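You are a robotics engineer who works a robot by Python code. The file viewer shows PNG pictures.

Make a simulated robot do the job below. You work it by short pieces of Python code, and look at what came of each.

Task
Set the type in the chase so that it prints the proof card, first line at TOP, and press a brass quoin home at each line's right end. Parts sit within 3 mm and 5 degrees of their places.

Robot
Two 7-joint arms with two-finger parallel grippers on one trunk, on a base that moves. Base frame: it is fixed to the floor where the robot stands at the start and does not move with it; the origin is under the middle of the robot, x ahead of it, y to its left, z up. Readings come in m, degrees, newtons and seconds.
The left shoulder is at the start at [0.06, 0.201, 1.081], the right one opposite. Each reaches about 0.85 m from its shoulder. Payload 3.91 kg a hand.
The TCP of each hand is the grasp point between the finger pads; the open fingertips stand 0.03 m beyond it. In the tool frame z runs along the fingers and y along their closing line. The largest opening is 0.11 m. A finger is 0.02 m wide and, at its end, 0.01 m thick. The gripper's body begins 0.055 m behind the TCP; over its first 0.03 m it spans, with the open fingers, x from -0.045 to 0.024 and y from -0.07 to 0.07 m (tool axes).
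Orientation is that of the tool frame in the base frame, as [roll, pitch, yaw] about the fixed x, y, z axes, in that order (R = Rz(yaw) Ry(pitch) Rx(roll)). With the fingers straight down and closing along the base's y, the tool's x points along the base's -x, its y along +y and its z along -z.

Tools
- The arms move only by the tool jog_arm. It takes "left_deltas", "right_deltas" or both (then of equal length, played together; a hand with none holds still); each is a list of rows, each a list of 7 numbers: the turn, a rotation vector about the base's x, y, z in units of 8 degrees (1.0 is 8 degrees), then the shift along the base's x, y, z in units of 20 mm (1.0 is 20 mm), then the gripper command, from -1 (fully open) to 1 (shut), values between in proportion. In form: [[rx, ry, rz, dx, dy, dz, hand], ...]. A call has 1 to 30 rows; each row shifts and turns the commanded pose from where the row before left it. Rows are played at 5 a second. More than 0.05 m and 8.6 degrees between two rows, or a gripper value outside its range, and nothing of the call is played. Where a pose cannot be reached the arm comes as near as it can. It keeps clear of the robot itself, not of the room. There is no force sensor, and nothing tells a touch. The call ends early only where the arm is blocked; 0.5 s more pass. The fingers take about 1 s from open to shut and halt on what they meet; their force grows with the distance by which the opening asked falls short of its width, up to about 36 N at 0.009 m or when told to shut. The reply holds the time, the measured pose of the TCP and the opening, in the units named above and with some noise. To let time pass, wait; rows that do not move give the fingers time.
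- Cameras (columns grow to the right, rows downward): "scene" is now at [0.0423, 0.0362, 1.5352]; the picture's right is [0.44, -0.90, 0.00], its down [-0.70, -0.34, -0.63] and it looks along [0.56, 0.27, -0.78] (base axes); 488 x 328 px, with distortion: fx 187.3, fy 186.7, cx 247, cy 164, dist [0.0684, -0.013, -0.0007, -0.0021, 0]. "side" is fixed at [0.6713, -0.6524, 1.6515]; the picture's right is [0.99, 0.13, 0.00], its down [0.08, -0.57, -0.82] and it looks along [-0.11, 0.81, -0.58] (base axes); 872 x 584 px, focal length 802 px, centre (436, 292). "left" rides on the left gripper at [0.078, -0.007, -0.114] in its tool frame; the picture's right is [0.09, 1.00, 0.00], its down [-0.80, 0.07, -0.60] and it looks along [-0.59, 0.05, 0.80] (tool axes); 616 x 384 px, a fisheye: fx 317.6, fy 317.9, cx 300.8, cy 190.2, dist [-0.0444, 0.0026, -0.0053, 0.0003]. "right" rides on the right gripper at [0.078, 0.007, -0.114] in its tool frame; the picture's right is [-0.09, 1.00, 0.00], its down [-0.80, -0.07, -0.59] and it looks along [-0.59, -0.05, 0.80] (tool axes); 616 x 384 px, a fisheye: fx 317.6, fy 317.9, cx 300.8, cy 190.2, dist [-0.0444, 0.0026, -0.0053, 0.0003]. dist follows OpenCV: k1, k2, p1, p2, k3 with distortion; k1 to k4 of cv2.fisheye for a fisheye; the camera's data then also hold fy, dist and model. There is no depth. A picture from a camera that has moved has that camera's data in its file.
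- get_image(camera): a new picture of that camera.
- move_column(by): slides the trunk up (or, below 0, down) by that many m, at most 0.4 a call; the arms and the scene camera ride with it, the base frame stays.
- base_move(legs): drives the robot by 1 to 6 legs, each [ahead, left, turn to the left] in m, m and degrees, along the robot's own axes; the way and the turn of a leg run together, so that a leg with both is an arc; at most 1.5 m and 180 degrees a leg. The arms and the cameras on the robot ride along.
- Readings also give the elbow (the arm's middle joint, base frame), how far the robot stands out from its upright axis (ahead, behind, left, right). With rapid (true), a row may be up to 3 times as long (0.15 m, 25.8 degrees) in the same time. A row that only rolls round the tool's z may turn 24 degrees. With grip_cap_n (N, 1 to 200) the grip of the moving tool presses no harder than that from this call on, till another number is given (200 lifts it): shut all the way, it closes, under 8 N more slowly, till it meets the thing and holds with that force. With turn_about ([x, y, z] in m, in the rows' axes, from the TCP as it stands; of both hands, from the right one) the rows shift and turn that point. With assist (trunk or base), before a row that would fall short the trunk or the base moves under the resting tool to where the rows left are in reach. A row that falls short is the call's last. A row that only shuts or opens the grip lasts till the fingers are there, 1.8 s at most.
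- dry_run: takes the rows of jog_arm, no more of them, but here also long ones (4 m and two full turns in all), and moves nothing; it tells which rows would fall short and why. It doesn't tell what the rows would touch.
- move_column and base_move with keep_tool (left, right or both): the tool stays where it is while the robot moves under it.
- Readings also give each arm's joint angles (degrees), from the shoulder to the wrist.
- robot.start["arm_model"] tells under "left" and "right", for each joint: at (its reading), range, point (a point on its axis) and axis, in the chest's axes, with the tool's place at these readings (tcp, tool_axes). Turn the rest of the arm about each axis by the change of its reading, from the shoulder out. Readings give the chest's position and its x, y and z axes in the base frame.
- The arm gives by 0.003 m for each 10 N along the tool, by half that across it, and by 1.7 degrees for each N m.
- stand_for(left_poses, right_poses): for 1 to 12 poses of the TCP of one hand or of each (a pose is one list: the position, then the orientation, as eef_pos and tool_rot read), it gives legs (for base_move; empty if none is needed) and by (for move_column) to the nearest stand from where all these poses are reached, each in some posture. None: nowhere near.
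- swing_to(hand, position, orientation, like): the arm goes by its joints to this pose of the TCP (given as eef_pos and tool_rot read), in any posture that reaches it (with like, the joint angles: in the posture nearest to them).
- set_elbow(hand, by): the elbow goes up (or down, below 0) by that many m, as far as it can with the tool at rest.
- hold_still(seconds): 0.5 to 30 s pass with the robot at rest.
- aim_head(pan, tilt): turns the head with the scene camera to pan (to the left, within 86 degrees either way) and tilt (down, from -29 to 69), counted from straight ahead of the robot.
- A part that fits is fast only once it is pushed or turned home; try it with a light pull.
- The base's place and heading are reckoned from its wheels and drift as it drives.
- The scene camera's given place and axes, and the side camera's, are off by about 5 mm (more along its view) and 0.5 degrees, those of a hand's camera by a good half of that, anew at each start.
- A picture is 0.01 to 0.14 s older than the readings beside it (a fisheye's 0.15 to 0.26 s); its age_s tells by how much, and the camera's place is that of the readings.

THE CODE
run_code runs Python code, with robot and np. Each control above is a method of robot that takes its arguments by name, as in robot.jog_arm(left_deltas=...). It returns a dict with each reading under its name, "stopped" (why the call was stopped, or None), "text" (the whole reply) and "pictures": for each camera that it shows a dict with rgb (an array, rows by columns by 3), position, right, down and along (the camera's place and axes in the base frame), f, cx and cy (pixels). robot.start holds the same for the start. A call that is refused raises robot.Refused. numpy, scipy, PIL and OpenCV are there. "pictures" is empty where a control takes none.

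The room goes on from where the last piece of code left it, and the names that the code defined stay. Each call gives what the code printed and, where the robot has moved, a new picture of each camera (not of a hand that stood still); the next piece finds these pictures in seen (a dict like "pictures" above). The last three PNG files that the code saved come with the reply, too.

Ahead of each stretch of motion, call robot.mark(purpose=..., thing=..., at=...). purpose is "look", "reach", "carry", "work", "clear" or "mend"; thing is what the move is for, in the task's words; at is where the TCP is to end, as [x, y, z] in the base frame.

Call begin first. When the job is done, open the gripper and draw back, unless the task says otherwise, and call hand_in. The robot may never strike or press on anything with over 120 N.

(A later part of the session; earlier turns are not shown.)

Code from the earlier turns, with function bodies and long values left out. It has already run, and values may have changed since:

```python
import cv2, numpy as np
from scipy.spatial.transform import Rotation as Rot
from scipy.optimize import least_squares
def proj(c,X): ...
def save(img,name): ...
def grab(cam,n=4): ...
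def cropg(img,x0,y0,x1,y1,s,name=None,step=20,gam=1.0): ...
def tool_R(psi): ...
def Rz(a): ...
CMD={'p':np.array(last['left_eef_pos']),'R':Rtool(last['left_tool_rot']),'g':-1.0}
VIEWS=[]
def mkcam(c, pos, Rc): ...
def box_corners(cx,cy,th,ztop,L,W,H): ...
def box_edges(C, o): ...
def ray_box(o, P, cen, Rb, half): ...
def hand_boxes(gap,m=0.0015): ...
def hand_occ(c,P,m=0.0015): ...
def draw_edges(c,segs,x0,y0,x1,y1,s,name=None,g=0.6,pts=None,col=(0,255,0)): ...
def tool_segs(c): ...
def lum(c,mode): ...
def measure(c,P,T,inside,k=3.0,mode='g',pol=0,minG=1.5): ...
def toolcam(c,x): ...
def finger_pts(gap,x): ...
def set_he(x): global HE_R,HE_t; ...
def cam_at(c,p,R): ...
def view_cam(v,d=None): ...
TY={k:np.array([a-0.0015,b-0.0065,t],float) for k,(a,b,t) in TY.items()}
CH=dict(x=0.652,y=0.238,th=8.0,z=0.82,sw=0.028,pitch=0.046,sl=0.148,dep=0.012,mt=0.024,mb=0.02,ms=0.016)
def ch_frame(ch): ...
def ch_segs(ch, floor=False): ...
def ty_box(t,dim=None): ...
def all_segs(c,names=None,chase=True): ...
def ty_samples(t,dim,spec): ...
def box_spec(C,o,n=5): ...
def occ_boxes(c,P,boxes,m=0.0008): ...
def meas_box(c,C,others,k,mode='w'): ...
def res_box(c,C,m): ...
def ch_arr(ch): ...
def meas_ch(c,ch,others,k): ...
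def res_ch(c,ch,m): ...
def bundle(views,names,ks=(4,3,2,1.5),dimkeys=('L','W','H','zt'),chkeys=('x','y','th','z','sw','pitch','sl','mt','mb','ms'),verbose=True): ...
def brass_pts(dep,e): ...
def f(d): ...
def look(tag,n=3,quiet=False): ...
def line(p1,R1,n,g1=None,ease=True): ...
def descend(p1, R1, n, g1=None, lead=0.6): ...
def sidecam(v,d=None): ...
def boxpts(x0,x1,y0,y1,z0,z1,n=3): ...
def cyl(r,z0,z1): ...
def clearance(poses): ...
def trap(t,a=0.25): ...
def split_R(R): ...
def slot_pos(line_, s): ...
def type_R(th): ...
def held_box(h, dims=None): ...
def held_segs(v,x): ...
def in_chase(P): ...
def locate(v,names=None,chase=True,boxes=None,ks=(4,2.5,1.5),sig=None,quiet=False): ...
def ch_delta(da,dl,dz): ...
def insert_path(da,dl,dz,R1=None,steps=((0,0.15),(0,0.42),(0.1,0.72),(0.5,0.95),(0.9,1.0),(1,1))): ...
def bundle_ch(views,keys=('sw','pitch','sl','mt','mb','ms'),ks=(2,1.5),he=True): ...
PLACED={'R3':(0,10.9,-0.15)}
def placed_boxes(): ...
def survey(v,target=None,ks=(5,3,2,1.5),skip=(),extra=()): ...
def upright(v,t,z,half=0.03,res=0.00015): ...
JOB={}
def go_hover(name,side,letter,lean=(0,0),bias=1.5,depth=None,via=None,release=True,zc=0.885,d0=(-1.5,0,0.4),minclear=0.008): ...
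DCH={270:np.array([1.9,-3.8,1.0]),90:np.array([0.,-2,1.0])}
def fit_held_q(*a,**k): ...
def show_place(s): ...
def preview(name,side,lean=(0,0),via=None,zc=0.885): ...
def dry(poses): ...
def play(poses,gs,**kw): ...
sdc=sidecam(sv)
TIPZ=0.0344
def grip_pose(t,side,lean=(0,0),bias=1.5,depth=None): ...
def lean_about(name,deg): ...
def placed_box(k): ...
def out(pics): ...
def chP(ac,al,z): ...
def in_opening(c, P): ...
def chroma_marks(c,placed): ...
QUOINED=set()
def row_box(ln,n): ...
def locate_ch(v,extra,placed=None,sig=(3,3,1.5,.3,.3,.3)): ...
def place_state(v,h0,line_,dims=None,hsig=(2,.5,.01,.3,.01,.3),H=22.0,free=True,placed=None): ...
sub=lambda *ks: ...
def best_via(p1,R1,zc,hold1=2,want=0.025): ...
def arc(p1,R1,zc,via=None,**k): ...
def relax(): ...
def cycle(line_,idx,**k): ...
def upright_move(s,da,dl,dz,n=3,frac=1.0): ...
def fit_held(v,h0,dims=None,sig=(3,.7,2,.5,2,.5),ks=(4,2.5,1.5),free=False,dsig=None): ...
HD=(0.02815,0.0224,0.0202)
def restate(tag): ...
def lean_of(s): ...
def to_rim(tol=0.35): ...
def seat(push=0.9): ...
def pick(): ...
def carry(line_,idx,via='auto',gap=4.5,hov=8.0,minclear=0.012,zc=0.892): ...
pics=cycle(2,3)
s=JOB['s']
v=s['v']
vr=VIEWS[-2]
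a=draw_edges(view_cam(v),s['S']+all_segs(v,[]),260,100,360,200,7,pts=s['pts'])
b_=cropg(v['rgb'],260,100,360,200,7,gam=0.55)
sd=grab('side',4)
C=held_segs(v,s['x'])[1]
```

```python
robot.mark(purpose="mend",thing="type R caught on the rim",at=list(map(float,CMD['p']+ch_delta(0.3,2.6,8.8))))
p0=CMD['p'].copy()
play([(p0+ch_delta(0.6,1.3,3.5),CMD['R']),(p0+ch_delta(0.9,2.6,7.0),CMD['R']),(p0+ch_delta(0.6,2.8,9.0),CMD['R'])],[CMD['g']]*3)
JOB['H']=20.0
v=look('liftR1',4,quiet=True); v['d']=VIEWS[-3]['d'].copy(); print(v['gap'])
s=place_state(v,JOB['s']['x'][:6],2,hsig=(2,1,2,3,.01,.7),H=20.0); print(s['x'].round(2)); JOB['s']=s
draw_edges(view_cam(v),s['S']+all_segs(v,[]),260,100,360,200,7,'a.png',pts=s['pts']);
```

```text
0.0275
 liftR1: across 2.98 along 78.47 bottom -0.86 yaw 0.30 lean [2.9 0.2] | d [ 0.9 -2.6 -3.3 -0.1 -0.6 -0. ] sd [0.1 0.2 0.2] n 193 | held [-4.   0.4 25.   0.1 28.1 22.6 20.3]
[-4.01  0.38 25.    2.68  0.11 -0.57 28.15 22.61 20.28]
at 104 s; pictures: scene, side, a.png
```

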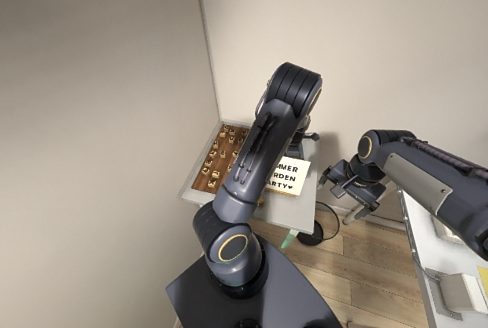

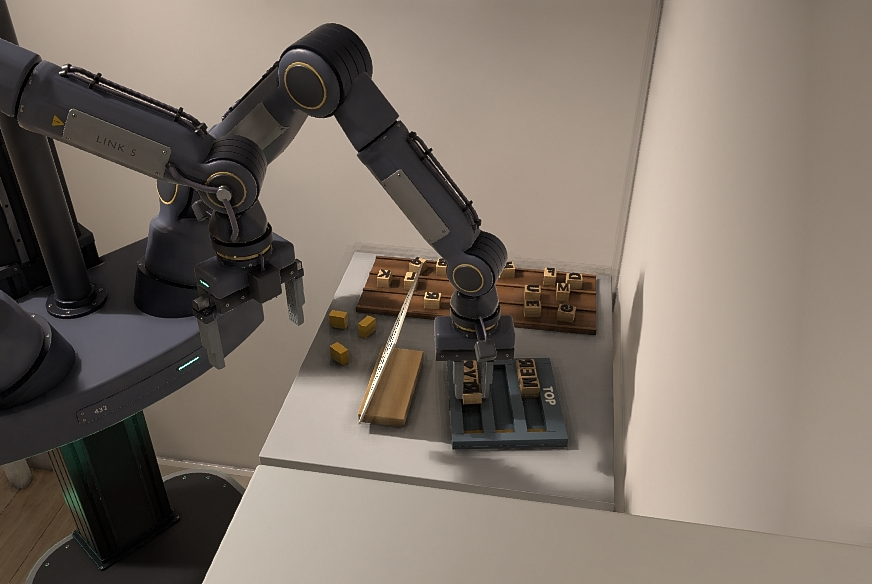

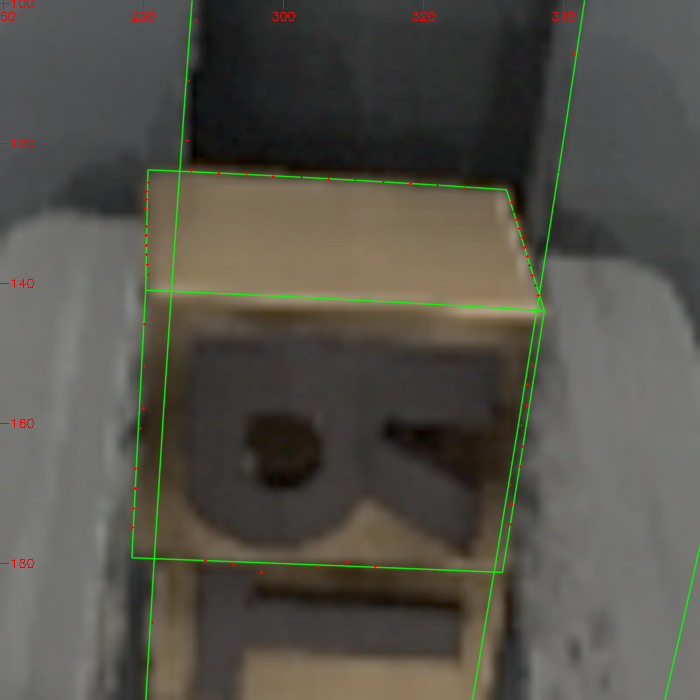

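```python
HT_=20.0; AIM={270:-0.12,90:0.0}
def to_rim(tol=0.3):
    s=JOB['s']; aim=AIM[JOB['side']]
    p1,R1=upright_move(s,aim-s['across'],JOB['start']+2.6-s['along'],1.3-s['h'],frac=1.0 if lean_of(s)>1.5 else 0)
    play(*descend(p1,R1,3))
    s=restate('rim')
    for i in range(3):
        if abs(s['across']-aim)<=tol: break
        play(*line(CMD['p']+ch_delta(aim-s['across'],0,min(0,0.9-s['h'])),Rz(-s['yaw'])@CMD['R'],1)); s=restate('rim')
    assert abs(s['across']-aim)<=0.4 and abs(s['yaw'])<1 and lean_of(s)<2
def enter():
    s=JOB['s']; aim=AIM[JOB['side']]
    play(*line(CMD['p']+ch_delta(0.7*(aim-s['across']),0,-2.4-s['h']),CMD['R'],2,ease=False)); s=restate('enter')
    for i in range(3):
        if s['h']<-1.3 and abs(s['across'])<0.6: return
        da=aim-s['across']; da=np.sign(da)*max(abs(da)*1.2,0.3) if abs(da)>0.15 else 0
        play(*line(CMD['p']+ch_delta(da,0,-0.8 if abs(s['across'])<0.4 else 0),CMD['R'],1)); s=restate('enter')
    if not(s['h']<-1.3 and abs(s['across'])<0.6): JOB['pics'].append(show_place(s)); out(JOB['pics']); raise RuntimeError('has not entered')
def seat(push=1.0):
    enter()
    s=JOB['s']; x=s['x']
    tipdepth=TIPZ*1000-x[2]+10*abs(np.sin(np.radians(x[4])))+20*abs(np.sin(np.radians(x[3])))
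    hb=max(-9.2,tipdepth+1.2-HT_)
    r=play(*insert_path(-0.5*s['across'],JOB['al']-push-s['along'],hb-s['h'],steps=((0.05,0.4),(0.4,0.85),(0.85,1),(1,1)))); assert not r['stopped']
    s=restate('in')
    if s['h']>-5: JOB['pics'].append(show_place(s)); out(JOB['pics']); raise RuntimeError('not in the line')
    if s['along']>JOB['al']+1.2:
        play(*line(CMD['p']+ch_delta(0,JOB['al']-0.2-s['along'],0.4 if s['h']<-9.6 else 0),CMD['R'],2)); s=restate('in')
    JOB['pics'].append(show_place(s))
    PLACED[JOB['name']]=(JOB['line'],s['along'],s['across'])
    return s
def carry(line_,idx,via='auto',gap=4.5,hov=7.0,minclear=0.012,zc=0.892):
    side=JOB['side']; h0=JOB['h0']; JOB.update(line=line_,idx=idx,H=HT_)
    hR=Rot.from_rotvec(np.radians(h0[3:])).as_matrix()@tool_R(side).T
    Rp=type_R(CH['th'])@hR.T
    prev=[a for l,a,_ in PLACED.values() if l==line_]; assert len(prev)==idx
    JOB['al']=11.1+22.2*idx+(0.3 if side==90 else 0.1); start=max(max(prev)+22.2 if prev else 0,JOB['al'])+gap
    pp=slot_pos(line_,start/1000)+[0,0,(hov+HT_)/1000]-Rp@h0[:3]/1000-DCH[side]/1000
    path=arc(pp,Rp,zc,via=via); cl=clearance(path[0]+[(pp+ch_delta(0,-gap-1,-hov-10),Rp)]); print(' carry rows',len(path[0]),cl)
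    assert min(x[0] for x in cl.values())>=minclear
    robot.mark(purpose="carry",thing="type %s to line %d"%(JOB['letter'],line_+1),at=list(map(float,pp+ch_delta(0,-gap,-hov-9.5))))
    r=play(*path); assert not r['stopped']
    v=look('over'+JOB['name'],quiet=True); v['d'][:3]=DCH[side]; assert 0.0255<v['gap']<0.029
    s=place_state(v,h0,line_,hsig=(1.5,.7,1.0,2,.01,.5),H=HT_); JOB['s']=s; JOB['start']=start-gap; DCH[side]=v['d'][:3].copy(); JOB['pics']=[show_place(s)]
    assert abs(s['across'])<6 and s['npts']>50
    return s
JOB['al']=77.8; JOB['start']=78.0
to_rim(); JOB['rim_d']=JOB['s']['v']['d'].copy(); s=seat(); out([JOB['pics'][-1]])
```

```text
rimR1: across -0.90 along 80.60 bottom 1.49 yaw -0.27 lean [ 0.4 -0.2] | d [-0.2 -2.8 -3.1 -0.2 -0.6 -0.1] sd [0.1 0.2 0.2] n 187 | held [-3.9  0.3 25.   0.1 28.2 22.6 20.3]
 rimR1: across -0.60 along 80.50 bottom 2.16 yaw -0.26 lean [ 0.4 -0.2] | d [-0.6 -2.8 -1.9 -0.2 -0.5 -0.2] sd [0.1 0.2 0.3] n 190 | held [-3.9  0.3 25.   0.1 28.2 22.6 20.3]
 rimR1: across -0.41 along 81.69 bottom 1.90 yaw -0.27 lean [ 0.4 -0. ] | d [-0.7 -3.9 -0.9  0.1 -0.5 -0.8] sd [0.1 0.2 0.3] n 186 | held [-3.9  0.3 25.   0.1 28.2 22.6 20.3]
 enterR1: across -0.19 along 81.13 bottom -1.34 yaw 0.16 lean [0.5 0.3] | d [-0.8 -3.1  0.2 -0.3 -0.7 -0.2] sd [0.1 0.2 0.2] n 181 | held [-3.9  0.4 25.   0.1 28.2 22.6 20.3]
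 inR1: across 0.17 along 78.32 bottom -8.96 yaw 0.17 lean [0.4 0.2] | d [-0.2 -4.7 -0.5 -0.1 -0.6 -0.2] sd [0.1 0.2 0.2] n 180 | held [-4.   0.5 24.9  0.1 28.2 22.6 20.3]
at 108 s; pictures: scene, left, side, a.png
```

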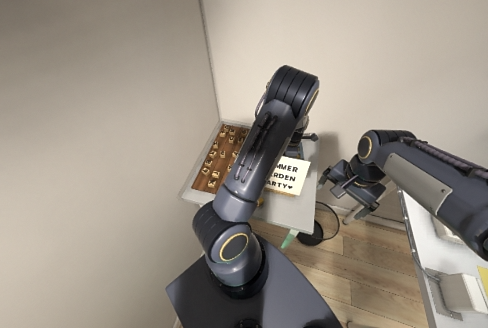

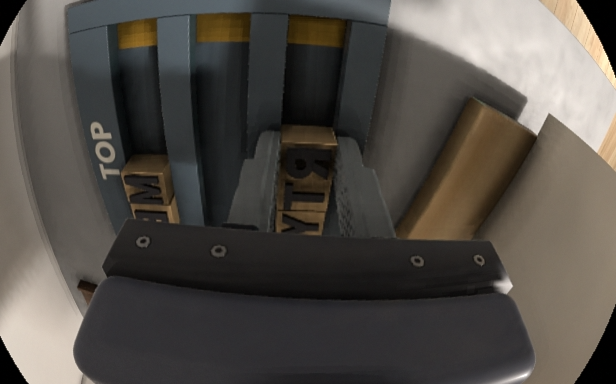

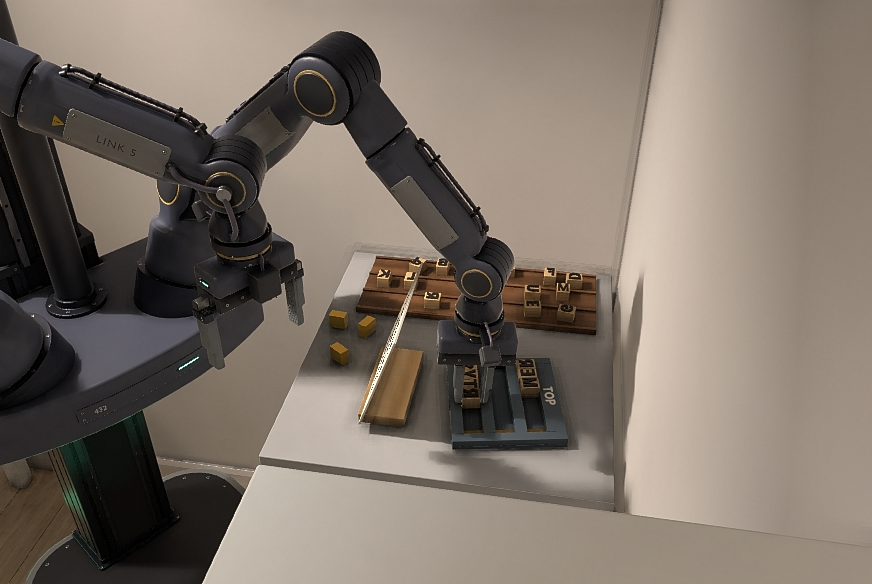

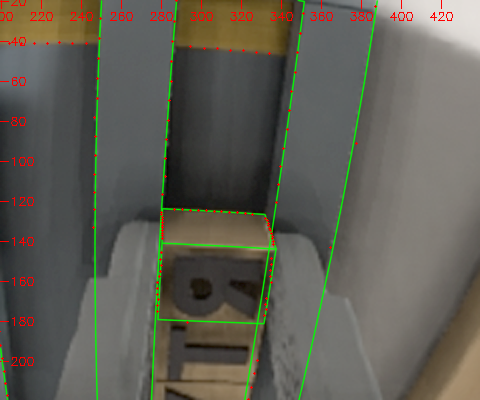

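```python
relax()
v=go_hover('A1',90,'A',d0=(-2.5,-0.5,1),zc=0.890,via='auto',minclear=0.012); out([JOB['pic']])
```

```text
A1 rows 21 {'wallL': (0.113, 'housing'), 'wallF': (0.154, 'housing'), 'card': (0.025, 'cam')}
hoverA1 54 cmd [0.6063 0.4695 0.8725] read-cmd [-1.3  2.7  1.7] rot err [0.  0.  0.2] gap 0.0383 q [ 42  30  -6  96 -16  40 -24] elb [0.4  0.47 1.32]
 survey d [-3.23  0.47  1.81 -0.04  0.05 -0.11] n 126 med 0.12 ('A1', array([ 0.6047,  0.4685, 65.7375]), 'moved', array([ 0.1, -0.1, -0. ]), 'pts', 31)
at 113 s; pictures: scene, left, side, a.png
```

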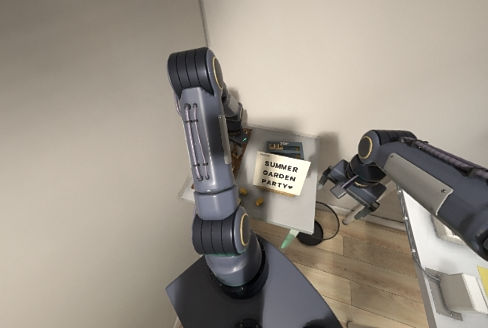

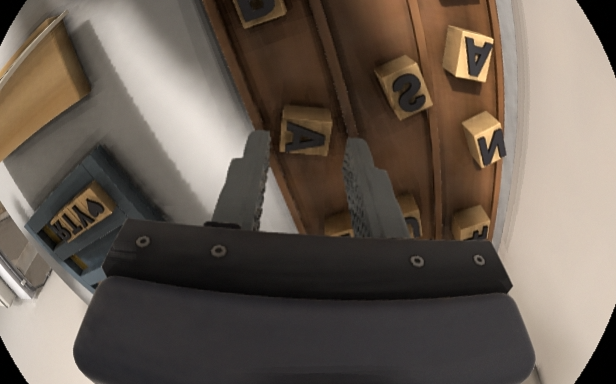

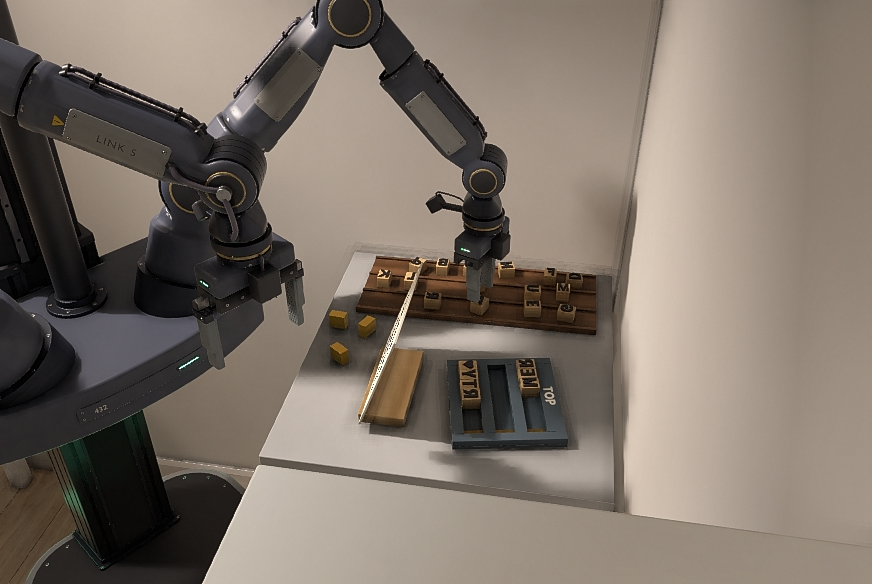

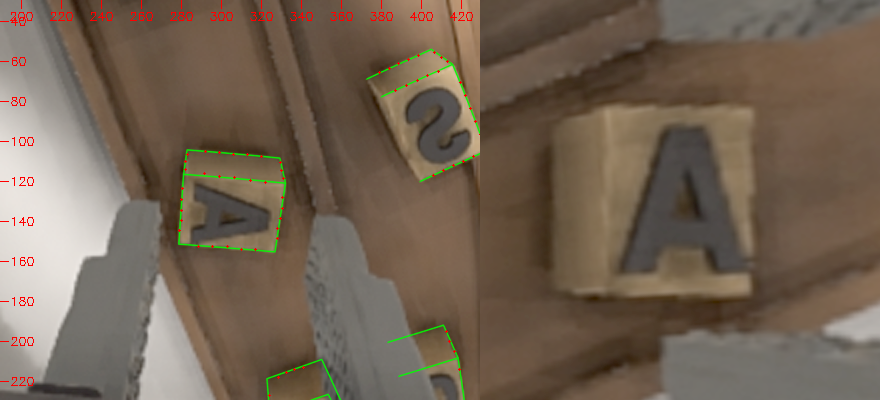

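```python
GD=0.0062
pics=cycle(2,4)
ln=np.array([2.5,0])+np.array(lean_about('P',3))
v=go_hover('P',90,'P',lean=tuple(ln),depth=0.0055,d0=(-3,0,1.5),zc=0.890,via='auto',minclear=0.012); out(pics+[JOB['pic']])
```

```text
survey d [-2.24 -0.    1.09  0.09 -0.06  0.01] n 91 med 0.13 
 gap 0.0269 type in tool [ 0.19  0.03 27.48] [ 0.01 -0.01  0.28]
 carry rows 14 {'wallL': (0.114, 'housing'), 'wallF': (0.166, 'housing'), 'card': (0.032, 'housing')}
 overA1: across 0.58 along 104.56 bottom 6.39 yaw -0.13 lean [-0.3  0.5] | d [-0.6  0.9 -1.3 -0.4  0.2 -0.3] sd [0.1 0.3 0.4] n 191 | held [ 0.3  0.1 27.4 -0.  28.1 22.4 20.1]
 rimA1: across -1.37 along 102.46 bottom 1.51 yaw -0.11 lean [-0.4  0.4] | d [-1.7 -0.2 -0.9 -0.2  0.2 -0.2] sd [0.1 0.4 0.4] n 188 | held [ 1.8  0.  27.6 -0.  28.1 22.4 20.1]
 rimA1: across -0.79 along 102.63 bottom 1.25 yaw -0.04 lean [-0.4  0.3] | d [-2.6  0.2 -0.6 -0.2  0.2 -0.2] sd [0.1 0.4 0.4] n 187 | held [ 1.   0.1 27.6 -0.  28.1 22.4 20.1]
 rimA1: across -0.12 along 102.57 bottom 1.19 yaw -0.10 lean [-0.8  0.4] | d [-2.4 -0.4 -0.2 -0.2  0.3 -0.2] sd [0.1 0.4 0.3] n 186 | held [ 1.7  0.  27.7 -0.  28.1 22.4 20.1]
 enterA1: across -0.13 along 104.03 bottom -2.36 yaw -0.08 lean [-0.8  0.4] | d [-2.6 -0.8 -0.2 -0.3  0.2 -0.2] sd [0.1 0.4 0.3] n 189 | held [ 0.7  0.1 27.6 -0.  28.1 22.4 20.1]
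 inA1: across -0.40 along 102.63 bottom -9.42 yaw -0.01 lean [-1.6  0.3] | d [-2.  -3.7 -0.5 -0.   0.1 -0. ] sd [0.1 0.3 0.3] n 193 | held [ 0.2  0.  27.6 -0.  28.1 22.4 20.1]
 inA1: across -0.80 along 100.38 bottom -10.35 yaw -0.00 lean [-2.1  0.3] | d [-1.8 -4.2 -1.4  0.   0.2 -0.1] sd [0.1 0.3 0.3] n 191 | held [ 0.2 -0.3 27.5 -0.  28.1 22.4 20.1]
P rows 16 {'wallL': (0.015, 'housing'), 'wallF': (0.165, 'housing'), 'card': (0.028, 'housing')}
hoverP 63 cmd [0.4828 0.5766 0.8736] read-cmd [-0.8  1.2  0.5] rot err [0.09 0.09 0.15] gap 0.0379 q [ 57  19 -11 113 -17  31 -40] elb [0.35 0.5  1.35]
 survey d [-4.03 -0.68  2.16 -0.2   0.02 -0.06] n 91 med 0.13 ('P', array([ 0.4792,  0.5779, 67.6963]), 'moved', array([-0. , -0.2,  1.5]), 'pts', 23)
at 127 s; pictures: scene, left, side, a.png
```

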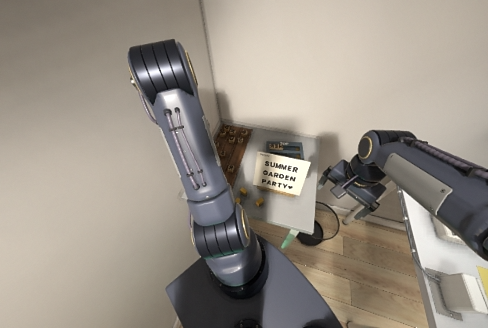

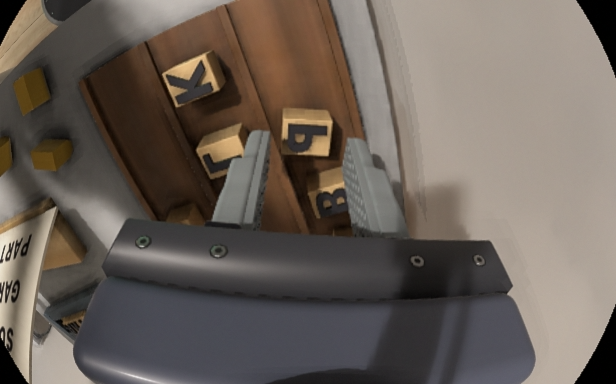

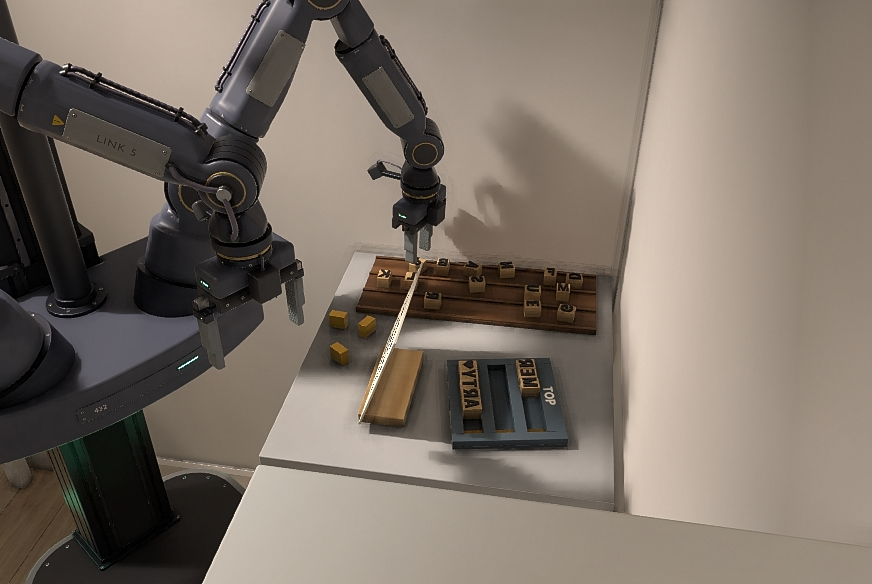

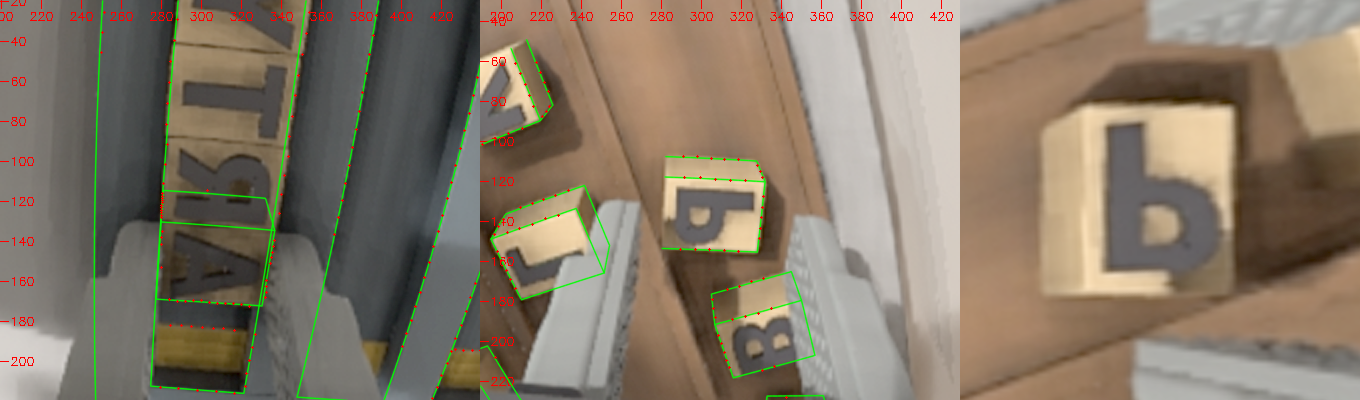

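```python
_fit_held=fit_held
FREEZE=[False]
def fit_held(v,h0,dims=None,**k):
    if FREEZE[0]: return np.r_[h0,np.array(dims)*1000],np.zeros((0,2))
    return _fit_held(v,h0,dims,**k)
def restate(tag):
    v=look(tag+JOB['name'],quiet=True); g0=JOB['s']['v']['gap']; v['d']=JOB['s']['v']['d'].copy(); x=JOB['s']['x']
    if abs(v['gap']-g0)>0.00035: print(' gap changed',g0,v['gap'])
    FREEZE[0]=True
    try: s=place_state(v,x[:6],JOB['line'],dims=tuple(x[6:]/1000),H=JOB.get('H',20.0))
    finally: FREEZE[0]=False
    JOB['s']=s; return s
def relax():
    s=JOB['s']; dl=(s['v']['d'][:3]-JOB['rim_d'][:3])@ch_delta(0,1000,0)
    if dl>4.5: play(*line(CMD['p']+ch_delta(0,dl-3,0),CMD['R'],1))
def cycle(line_,idx,**k):
    pick(); carry(line_,idx,**k); to_rim(); JOB['rim_d']=JOB['s']['v']['d'].copy(); s=seat(2.3); out(JOB['pics'])
    assert abs(s['along']-JOB['al'])<1.5
    relax()
    return [JOB['pics'][-1]]
TY['P'][2]-=180; JOB['side']=270; JOB['bias']=1.0
print(clearance([grip_pose(TY['P'],270,JOB['lean'],1.0,JOB['depth'])]))
DCH[270]=np.array([-0.3,-4.6,-1.5])
pics=cycle(2,5)
```

```text
{'wallL': (0.015, 'housing'), 'wallF': (0.314, 'wrist'), 'card': (0.159, 'housing')}
 survey d [-5.92 -0.86  3.44 -0.23 -0.   -0.02] n 54 med 0.16 
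 gap 0.0272 type in tool [-5.1   0.92 30.1 ] [ 2.26 -3.85 -0.2 ]
 carry rows 22 {'wallL': (0.014, 'housing'), 'wallF': (0.158, 'housing'), 'card': (0.025, 'housing')}
 overP: across 0.86 along 125.88 bottom 8.60 yaw -0.32 lean [-1.4  0.1] | d [ 0.7 -3.1  1.  -0.2 -0.5 -0.2] sd [0.2 0.2 0.4] n 149 | held [-5.1  0.3 30.5 -3.8 28.1 22.6 20.3]
 rimP: across 0.64 along 125.16 bottom -0.73 yaw 0.16 lean [-1.4  0.3] | d [ 1.5 -2.8 -1.1 -0.2 -0.5 -0.3] sd [0.2 0.2 0.4] n 158 | held [-5.1  0.3 30.5 -3.8 28.1 22.6 20.3]
 rimP: across -0.57 along 126.06 bottom -0.72 yaw 0.12 lean [-1.8  0.1] | d [ 1.5 -3.9 -1.1 -0.1 -0.1 -0.4] sd [0.2 0.2 0.5] n 151 | held [-5.1  0.3 30.5 -3.8 28.1 22.6 20.3]
 rimP: across -0.92 along 125.98 bottom -0.03 yaw 0.05 lean [-1.7  0.2] | d [ 0.6 -3.8 -0.4 -0.2 -0.2 -0.5] sd [0.2 0.2 0.5] n 147 | held [-5.1  0.3 30.5 -3.8 28.1 22.6 20.3]
 rimP: across -0.81 along 125.20 bottom -0.06 yaw 0.10 lean [-1.7  0.2] | d [-0.1 -3.2 -0.4 -0.1 -0.3 -0.4] sd [0.2 0.2 0.5] n 147 | held [-5.1  0.3 30.5 -3.8 28.1 22.6 20.3]
Traceback (most recent call last):
  File "code57", line 25, in <module>
    pics=cycle(2,5)
  File "code57", line 18, in cycle
    pick(); carry(line_,idx,**k); to_rim(); JOB['rim_d']=JOB['s']['v']['d'].copy(); s=seat(2.3); out(JOB['pics'])
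                                  ~~~~~~^^
  File "code54", line 11, in to_rim
    assert abs(s['across']-aim)<=0.4 and abs(s['yaw'])<1 and lean_of(s)<2
           ^^^^^^^^^^^^^^^^^^^^^^^^^^^^^^^^^^^^^^^^^^^^^^^^^^^^^^^^^^^^^^
AssertionError
at 136 s; pictures: scene, left, side
```

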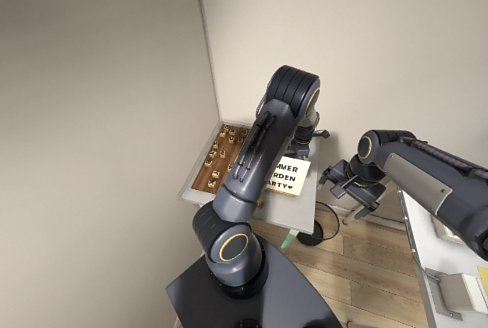

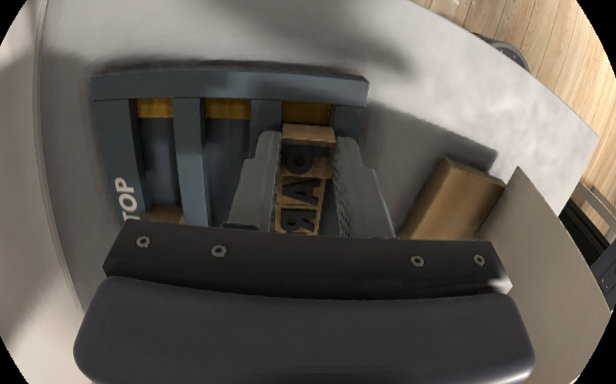

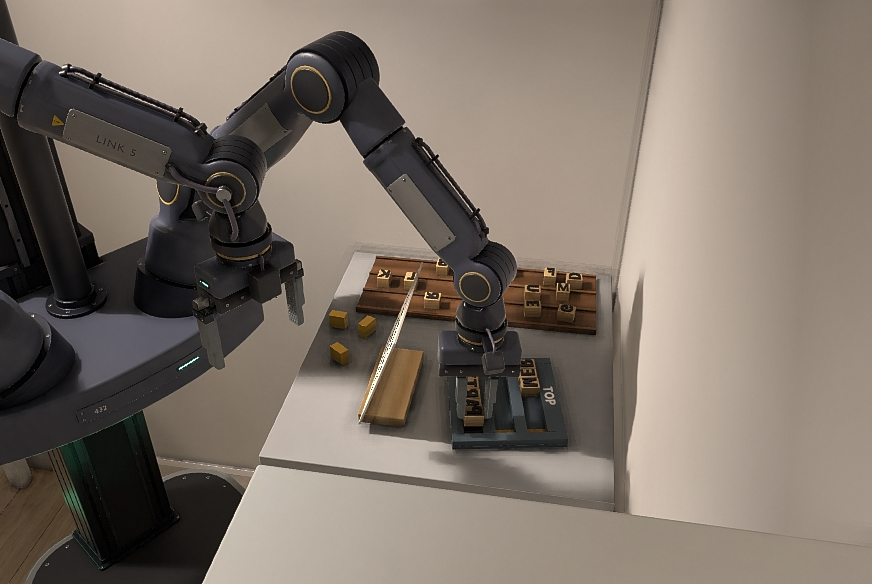

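```python
v=JOB['s']['v']; print(v['gap'])
for w in VIEWS[-5:]: print(w['tag'],w['gap'],(in_chase(w['cmd_p'])[0]).round(2),_fit_held(w,JOB['h0'],HD,sig=(2,1,3,3,.01,.7),free=True)[0].round(2))
s=place_state(v,JOB['s']['x'][:6],2,hsig=(1.5,.7,1.0,2,.01,.5),H=20.0); JOB['s']=s
a=draw_edges(view_cam(v),s['S']+all_segs(v,[]),260,90,360,190,7,pts=s['pts']); save(np.hstack([a,cropg(v['rgb'],260,90,360,190,7,gam=0.5)]),'a.png')
```

```text
0.0269
overP 0.0269 [-43.92 125.68  58.44] [-5.36  0.36 31.04  0.31 -3.85 -0.27 28.13 22.73 20.19]
rimP 0.0269 [-44.88 124.97  51.14] [-5.06  0.23 30.16 -0.21 -3.85 -0.26 28.15 22.52 19.92]
rimP 0.0269 [-45.64 124.97  51.14] [-5.18  0.28 30.01  0.2  -3.85 -0.16 28.16 22.3  19.56]
rimP 0.0269 [-45.19 124.97  51.14] [-5.22  0.34 30.12  0.41 -3.85 -0.35 28.16 22.34 19.6 ]
rimP 0.0269 [-44.39 124.97  51.14] [-5.23  0.31 30.43  0.3  -3.85 -0.26 28.14 22.54 20.01]
 rimP: across -0.72 along 125.03 bottom -0.72 yaw 0.28 lean [-1.6  0.3] | d [-0.3 -3.2 -1.1 -0.2 -0.6 -0.3] sd [0.2 0.2 0.4] n 154 | held [-5.3  0.3 30.5 -3.8 28.1 22.6 20. ]
at 136 s; pictures: a.png
```

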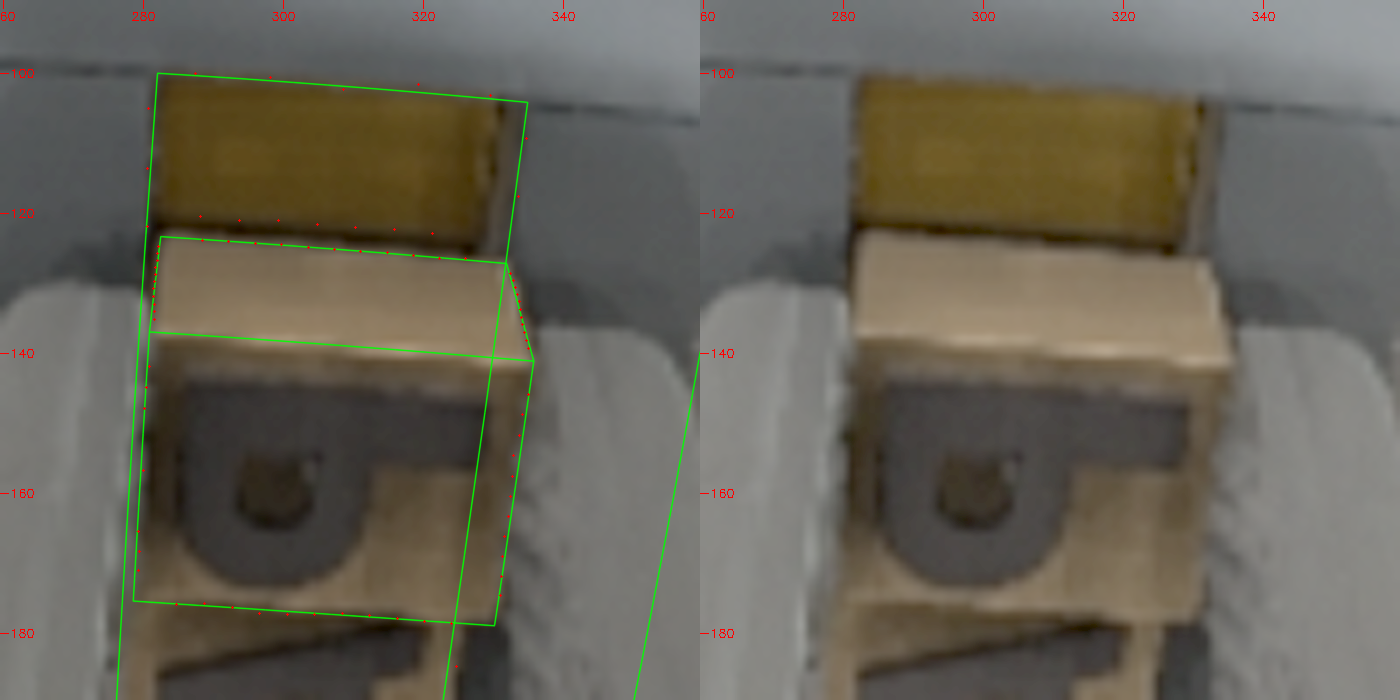

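```python
def centre(tol=0.32):
    s=JOB['s']; aim=AIM[JOB['side']]
    for i in range(5):
        e=aim-s['across']
        if abs(e)<=tol: break
        play(*line(CMD['p']+ch_delta(e*(0.85 if i==0 else 1.1),0,min(0,1.0-s['h'])),CMD['R'],1)); s=restate('rim')
    assert abs(s['across']-aim)<=0.42 and abs(s['yaw'])<1 and lean_of(s)<2.2
def to_rim():
    s=JOB['s']; aim=AIM[JOB['side']]
    p1,R1=upright_move(s,aim-s['across'],JOB['start']+2.6-s['along'],1.6-s['h'],frac=1.0 if lean_of(s)>1.2 else 0)
    play(*descend(p1,R1,3)); restate('rim'); centre()
centre(); JOB['rim_d']=JOB['s']['v']['d'].copy(); s=seat(2.3); out([JOB['pics'][-1]])
```

```text
rimP: across 0.30 along 125.01 bottom -0.49 yaw 0.17 lean [-1.7  0.2] | d [ 0.2 -3.1 -0.9 -0.1 -0.4 -0.4] sd [0.2 0.2 0.4] n 149 | held [-5.3  0.3 30.5 -3.8 28.1 22.6 20. ]
 rimP: across -0.45 along 125.42 bottom -1.79 yaw 0.30 lean [-1.6  0.2] | d [-0.  -3.5 -2.2 -0.2 -0.5 -0.3] sd [0.2 0.2 0.4] n 154 | held [-5.3  0.3 30.5 -3.8 28.1 22.6 20. ]
 rimP: across -0.58 along 125.79 bottom 0.42 yaw 0.22 lean [-2.   0.2] | d [-0.1 -3.9  0.  -0.2 -0.1 -0.4] sd [0.2 0.2 0.5] n 145 | held [-5.3  0.3 30.5 -3.8 28.1 22.6 20. ]
 rimP: across -0.37 along 125.62 bottom -0.15 yaw 0.20 lean [-1.9  0.2] | d [-0.5 -3.9 -0.5 -0.2 -0.3 -0.3] sd [0.2 0.2 0.5] n 146 | held [-5.3  0.3 30.5 -3.8 28.1 22.6 20. ]
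 enterP: across 0.38 along 125.86 bottom -2.14 yaw 0.19 lean [-2.   0.2] | d [ 0.2 -4.  -0.3 -0.2 -0.3 -0.3] sd [0.2 0.2 0.5] n 145 | held [-5.3  0.3 30.5 -3.8 28.1 22.6 20. ]
 inP: across 0.25 along 122.10 bottom -11.44 yaw 0.14 lean [-1.7  0.4] | d [ 0.3 -6.1 -2.5 -0.1 -0.6 -0.3] sd [0.1 0.2 0.4] n 159 | held [-5.3  0.3 30.5 -3.8 28.1 22.6 20. ]
at 140 s; pictures: scene, left, side, a.png
```

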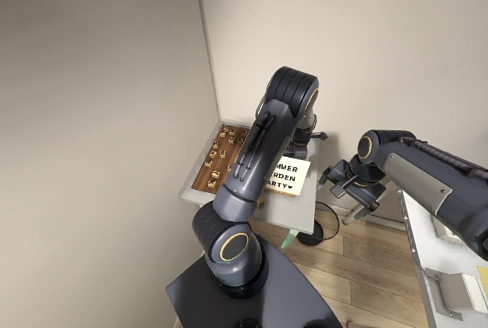

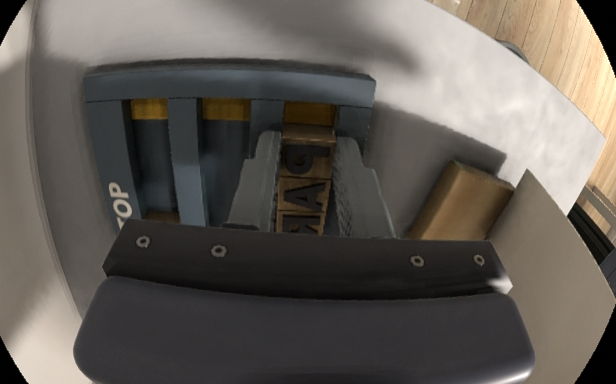

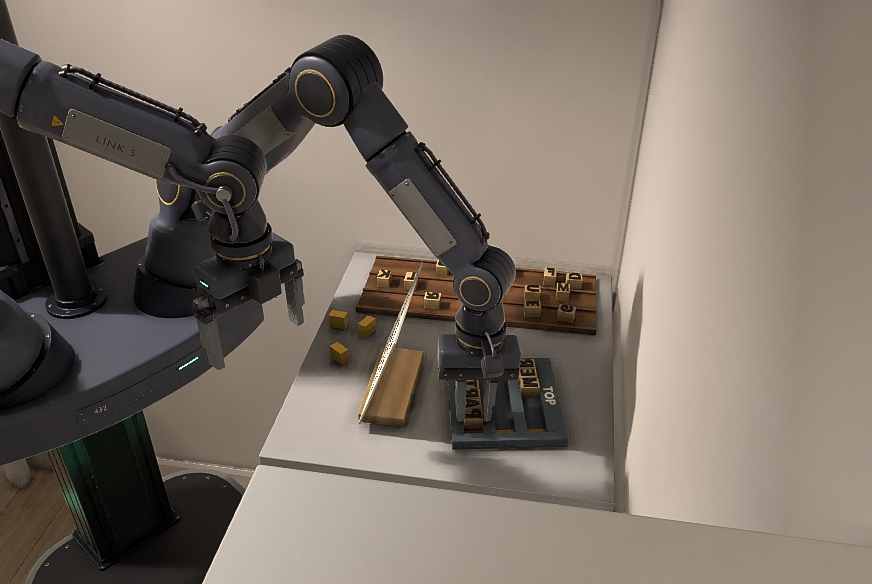

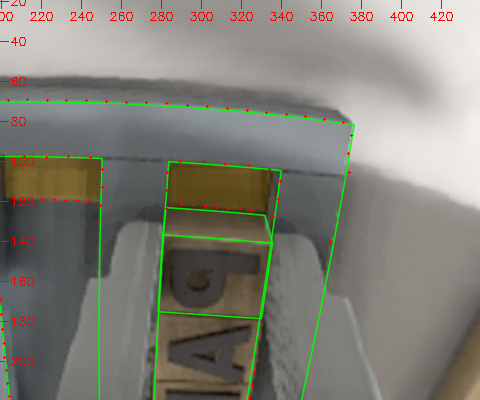

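```python
PAR=dict(dep=11.7,br=135.0,rowp=22.2,top=9.9,hw=14.05,l0=0.1)
def chroma_marks(c,placed,par=None,ch=None,cam=None):
    par=par or PAR
    cam=in_chase(np.array(c['position']))[0] if cam is None else cam; P=[];T=[];I=[];W=[];own=[]
    o,u,v=ch_frame(CH)
    def add(ac,al,z,t,iac,ial,w,ln):
        ac,al,z,iac,ial=np.broadcast_arrays(ac,al,z,iac,ial); p=chP(ac,al,z); P.append(p);T.append(np.tile(t,(len(p),1)));I.append(chP(iac,ial,z));W.append(np.full(len(p),w));own.append(np.full(len(p),ln))
    for ln in range(3):
        a0=(1-ln)*CH['pitch']*1000; n=sum(1 for q in placed.values() if q[0]==ln); xs=a0+np.linspace(-10,10,7)
        if ln not in QUOINED and n<6: add(xs,par['br'],-par['dep'],u,xs,140.,0.7,-1)
        if n:
            add(xs,par['l0'],0. if cam[1]<0 else par['top'],u,xs,5.,1.0,ln)
            if n<6: add(xs,n*par['rowp'],-par['dep']+1 if cam[1]>n*22.2 else par['top'],u,xs,n*22.2-5,0.35,ln)
            ys=np.arange(4,n*22.2-3,5.)
            for sg in (1,-1): add(a0+sg*par['hw'],ys,0. if sg*(cam[0]-a0)>14 else par['top'],v,a0+sg*9,ys,0.12,ln)
    return [np.concatenate(x) for x in (P,T,I,W,own)]
order=list(PLACED); print(order)
DS=[]
for w in VIEWS:
    for pre in ('over','rim','enter'):
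        if w['tag'].startswith(pre) and w['tag'][len(pre):] in order:
            nm=w['tag'][len(pre):]
            if any(d[0]==w['tag'] for d in DS): continue
            DS.append((w['tag'],w,{k:PLACED[k] for k in order[:order.index(nm)]}))
print(len(DS))
def generic_held(w):
    C=held_box(np.array([-1.5,0.2,24,0,0,0.]),(0.030,0.031,0.027)); return C@w['R'].T+w['p']
def collect(w,placed,k_=2):
    extra=[generic_held(w)]; c=view_cam(w)
    rows={ln:row_box(ln,sum(1 for q in placed.values() if q[0]==ln)) for ln in range(3) if any(q[0]==ln for q in placed.values())}
    f_=w['rgb'].astype(np.float32); c['_Lc']=f_[...,0]-f_[...,2]
    mc=meas_ch(c,CH,extra+list(rows.values()),k_)
    cam=in_chase(np.array(c['position']))[0]
    P,T,I,W,own=chroma_marks(c,placed); uv,n,ok,g=measure(c,P,T,I,k_+1,'c',-1,minG=2.5)
    ok&=~hand_occ(c,P,0.002)&~occ_boxes(c,P,extra,0.002)&in_opening(c,P)
    for ln,C in rows.items(): ok&=(own==ln)|~occ_boxes(c,P,[C],0.001)
    return mc,(uv,n,ok,W,cam)
from scipy.sparse import lil_matrix
ck=('sw','sl','mt','mb','ms'); pk=('dep','br','rowp','top','hw','l0')
for it in range(2):
    MS=[collect(w,pl) for _,w,pl in DS]
    def un(x):
        n=6*len(DS); return x[:n].reshape(-1,6),{k:x[n+i]/1000 for i,k in enumerate(ck)},{k:x[n+len(ck)+i] for i,k in enumerate(pk)}
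    def parts(x):
        ds,ch,par=un(x); CH.update(ch); R_=[]
        for (tag,w,pl),d,(mc,(uv,n,ok,W,cam)) in zip(DS,ds,MS):
            c=view_cam(w,d); P=chroma_marks(c,pl,par,cam=cam)[0]
            r=np.r_[res_ch(c,CH,mc),(((proj(c,P)-uv)*n).sum(1)*np.maximum(W,0.3))[ok]]/0.4
            R_.append(np.r_[np.sign(r)*np.sqrt(2*np.log1p(r*r/2)),d/[4,4,2,.3,.3,.3]])
        return R_
    x0=np.r_[np.concatenate([w['d'] for _,w,_ in DS]),[CH[k]*1000 for k in ck],[PAR[k] for k in pk]]
    L=[len(r) for r in parts(x0)]; sp=lil_matrix((sum(L),len(x0))); a=0
    for i,l in enumerate(L): sp[a:a+l,6*i:6*i+6]=1; sp[a:a+l,6*len(DS):]=1; a+=l
    s_=least_squares(lambda x: np.concatenate(parts(x)),x0,jac_sparsity=sp,max_nfev=15,x_scale='jac')
    ds,ch,par=un(s_.x); CH.update(ch); PAR.update(par)
    for (tag,w,pl),d in zip(DS,ds): w['d']=d
    print({k:round(CH[k]*1000,2) for k in ck},{k:round(v,2) for k,v in PAR.items()},'med',np.median(np.abs(s_.fun))*0.4)
for (tag,w,pl) in DS:
    Rw=w['Rg']; print(tag.ljust(10),w['d'].round(2),'rot in tool',(Rw.T@w['d'][3:]).round(2))
```

```text
['R3', 'E1', 'M1', 'heart', 'Y', 'T', 'R1', 'A1', 'P']
21
{'sw': np.float64(29.23), 'sl': np.float64(150.71), 'mt': np.float64(27.27), 'mb': np.float64(17.16), 'ms': np.float64(14.82)} {'dep': np.float64(10.93), 'br': np.float64(134.44), 'rowp': np.float64(22.5), 'top': np.float64(9.84), 'hw': np.float64(14.34), 'l0': np.float64(-0.16)} med 0.11887322115826125
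{'sw': np.float64(29.23), 'sl': np.float64(150.77), 'mt': np.float64(27.25), 'mb': np.float64(17.14), 'ms': np.float64(14.83)} {'dep': np.float64(10.94), 'br': np.float64(134.49), 'rowp': np.float64(22.52), 'top': np.float64(9.86), 'hw': np.float64(14.34), 'l0': np.float64(-0.16)} med 0.11627959450690364
overR3     [ 2.18 -3.85  1.85  0.2  -0.34 -0.08] rot in tool [ 0.37 -0.14  0.08]
rimR3      [ 1.85 -3.28  0.48  0.22 -0.21 -0.07] rot in tool [ 0.24 -0.19  0.06]
overE1     [ 0.56 -5.   -0.09  0.24 -0.28 -0.1 ] rot in tool [ 0.31 -0.2   0.1 ]
rimE1      [ 0.71 -4.09 -0.42  0.31 -0.25 -0.12] rot in tool [ 0.29 -0.27  0.12]
overM1     [ 0.44  0.57 -0.98 -0.14  0.12 -0.18] rot in tool [ 0.14 -0.12  0.18]
rimM1      [ 0.69  0.31  1.07 -0.27  0.23 -0.08] rot in tool [ 0.27 -0.23  0.08]
overheart  [-1.31  0.79 -1.25 -0.04  0.32  0.05] rot in tool [ 0.32  0.01 -0.08]
rimheart   [-2.39  0.76  0.19  0.    0.02 -0.09] rot in tool [0.03 0.01 0.09]
overY      [-1.86  0.51 -1.88 -0.13  0.1  -0.05] rot in tool [ 0.13 -0.11  0.04]
rimY       [-1.78 -0.34 -1.06 -0.23  0.21 -0.08] rot in tool [ 0.25 -0.19  0.05]
overT      [ 0.08 -3.65 -0.27  0.43 -0.1   0.01] rot in tool [ 0.16 -0.41 -0.01]
rimT       [ 0.4  -4.31 -1.08  0.3  -0.29 -0.15] rot in tool [ 0.33 -0.25  0.15]
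overR1     [-0.38 -5.   -1.83  0.22 -0.36 -0.29] rot in tool [ 0.39 -0.16  0.28]
rimR1      [-0.53 -4.12 -1.9   0.13 -0.33 -0.21] rot in tool [ 0.35 -0.08  0.2 ]
enterR1    [-0.74 -3.45  0.57  0.1  -0.52 -0.14] rot in tool [ 0.53 -0.03  0.13]
overA1     [-0.31 -0.11 -1.67 -0.15  0.21 -0.14] rot in tool [ 0.23 -0.11  0.14]
rimA1      [-1.55 -0.72 -1.09 -0.13  0.18 -0.13] rot in tool [ 0.2  -0.1   0.13]
enterA1    [-2.41 -1.45 -0.4  -0.09  0.22 -0.14] rot in tool [ 0.23 -0.05  0.14]
overP      [ 1.05 -3.69  1.95  0.09 -0.08 -0.13] rot in tool [ 0.09 -0.08  0.13]
rimP       [ 1.75 -3.31 -0.03  0.1  -0.08 -0.24] rot in tool [ 0.08 -0.09  0.25]
enterP     [ 0.31 -4.37  0.11  0.1  -0.09 -0.2 ] rot in tool [ 0.09 -0.1   0.2 ]
at 140 s; pictures: none, as the robot has not moved
```

```python
CH['dep']=PAR['dep']/1000; PAR['rowp']=22.4
ROT0=np.array([0.26,-0.15,0.11])
def locate_ch(v,extra,placed=None,sig=(3,3,1.5,.1,.1,.1)):
    placed=PLACED if placed is None else placed; sig=np.array(sig); mu=np.r_[v['d'][:3],v['Rg']@ROT0]
    rows={ln:row_box(ln,sum(1 for q in placed.values() if q[0]==ln)) for ln in range(3) if any(q[0]==ln for q in placed.values())}
    f_=v['rgb'].astype(np.float32); v['_Lc']=f_[...,0]-f_[...,2]
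    A,B,I_,K=ch_arr(CH); isslot=np.array([k[0]=='s' for k in K]); v['d']=mu.copy()
    for k_ in (8,5,3,2,1.5):
        c=view_cam(v); mc=meas_ch(c,CH,list(extra)+list(rows.values()),k_)
        mc['w']=mc['w']*np.where(isslot[mc['idx']],1,0.0 if k_>2.5 else 0.6)
        P,T,I,W,own=chroma_marks(c,placed); uv,n,ok,g=measure(c,P,T,I,k_+1,'c',-1,minG=2.5)
        ok&=~hand_occ(c,P,0.002)&~occ_boxes(c,P,extra,0.002)&in_opening(c,P); W=np.maximum(W,0.2)
        for ln,C in rows.items(): ok&=(own==ln)|~occ_boxes(c,P,[C],0.001)
        def f(d):
            c=view_cam(v,d); r=np.r_[res_ch(c,CH,mc),(((proj(c,P)-uv)*n).sum(1)*W)[ok]]/(0.4 if k_<4 else 1.2)
            return np.r_[np.sign(r)*np.sqrt(2*np.log1p(r*r/2)),(d-mu)/sig]
        s=least_squares(f,v['d']); v['d']=s.x
    v['p']=v['cmd_p']+v['d'][:3]/1000; v['R']=Rot.from_rotvec(np.radians(v['d'][3:])).as_matrix()@v['Rg']
    v['sd']=np.sqrt(np.diag(np.linalg.inv(s.jac.T@s.jac)))
    return np.vstack([mc['uv'],uv[ok]])
_look2=look
def look(tag,n=6,quiet=False): return _look2(tag,n,quiet)
AIM={270:-0.05,90:0.0}
v=go_hover('N',270,'N',lean=lean_about('N',7),depth=0.006,d0=(-3,-2.5,1),zc=0.890,via='auto',minclear=0.012); out([JOB['pic']])
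```

```text
N rows 16 {'wallL': (0.018, 'box'), 'wallF': (0.144, 'housing'), 'card': (0.048, 'housing')}
hoverN 76 cmd [0.651  0.5813 0.873 ] read-cmd [-0.6  4.1  2.9] rot err [-0.24  0.3   0.21] gap 0.0377 q [ 36  40 -33  77   4  49  79] elb [0.45 0.44 1.28]
 survey d [-0.02 -0.33 -0.71 -0.15  1.22 -0.16] n 128 med 0.20 ('N', array([ 0.6458,  0.5866, 12.5984]), 'moved', array([-0.5,  0.6, -0.3]), 'pts', 13)
at 144 s; pictures: scene, left, side, a.png
```

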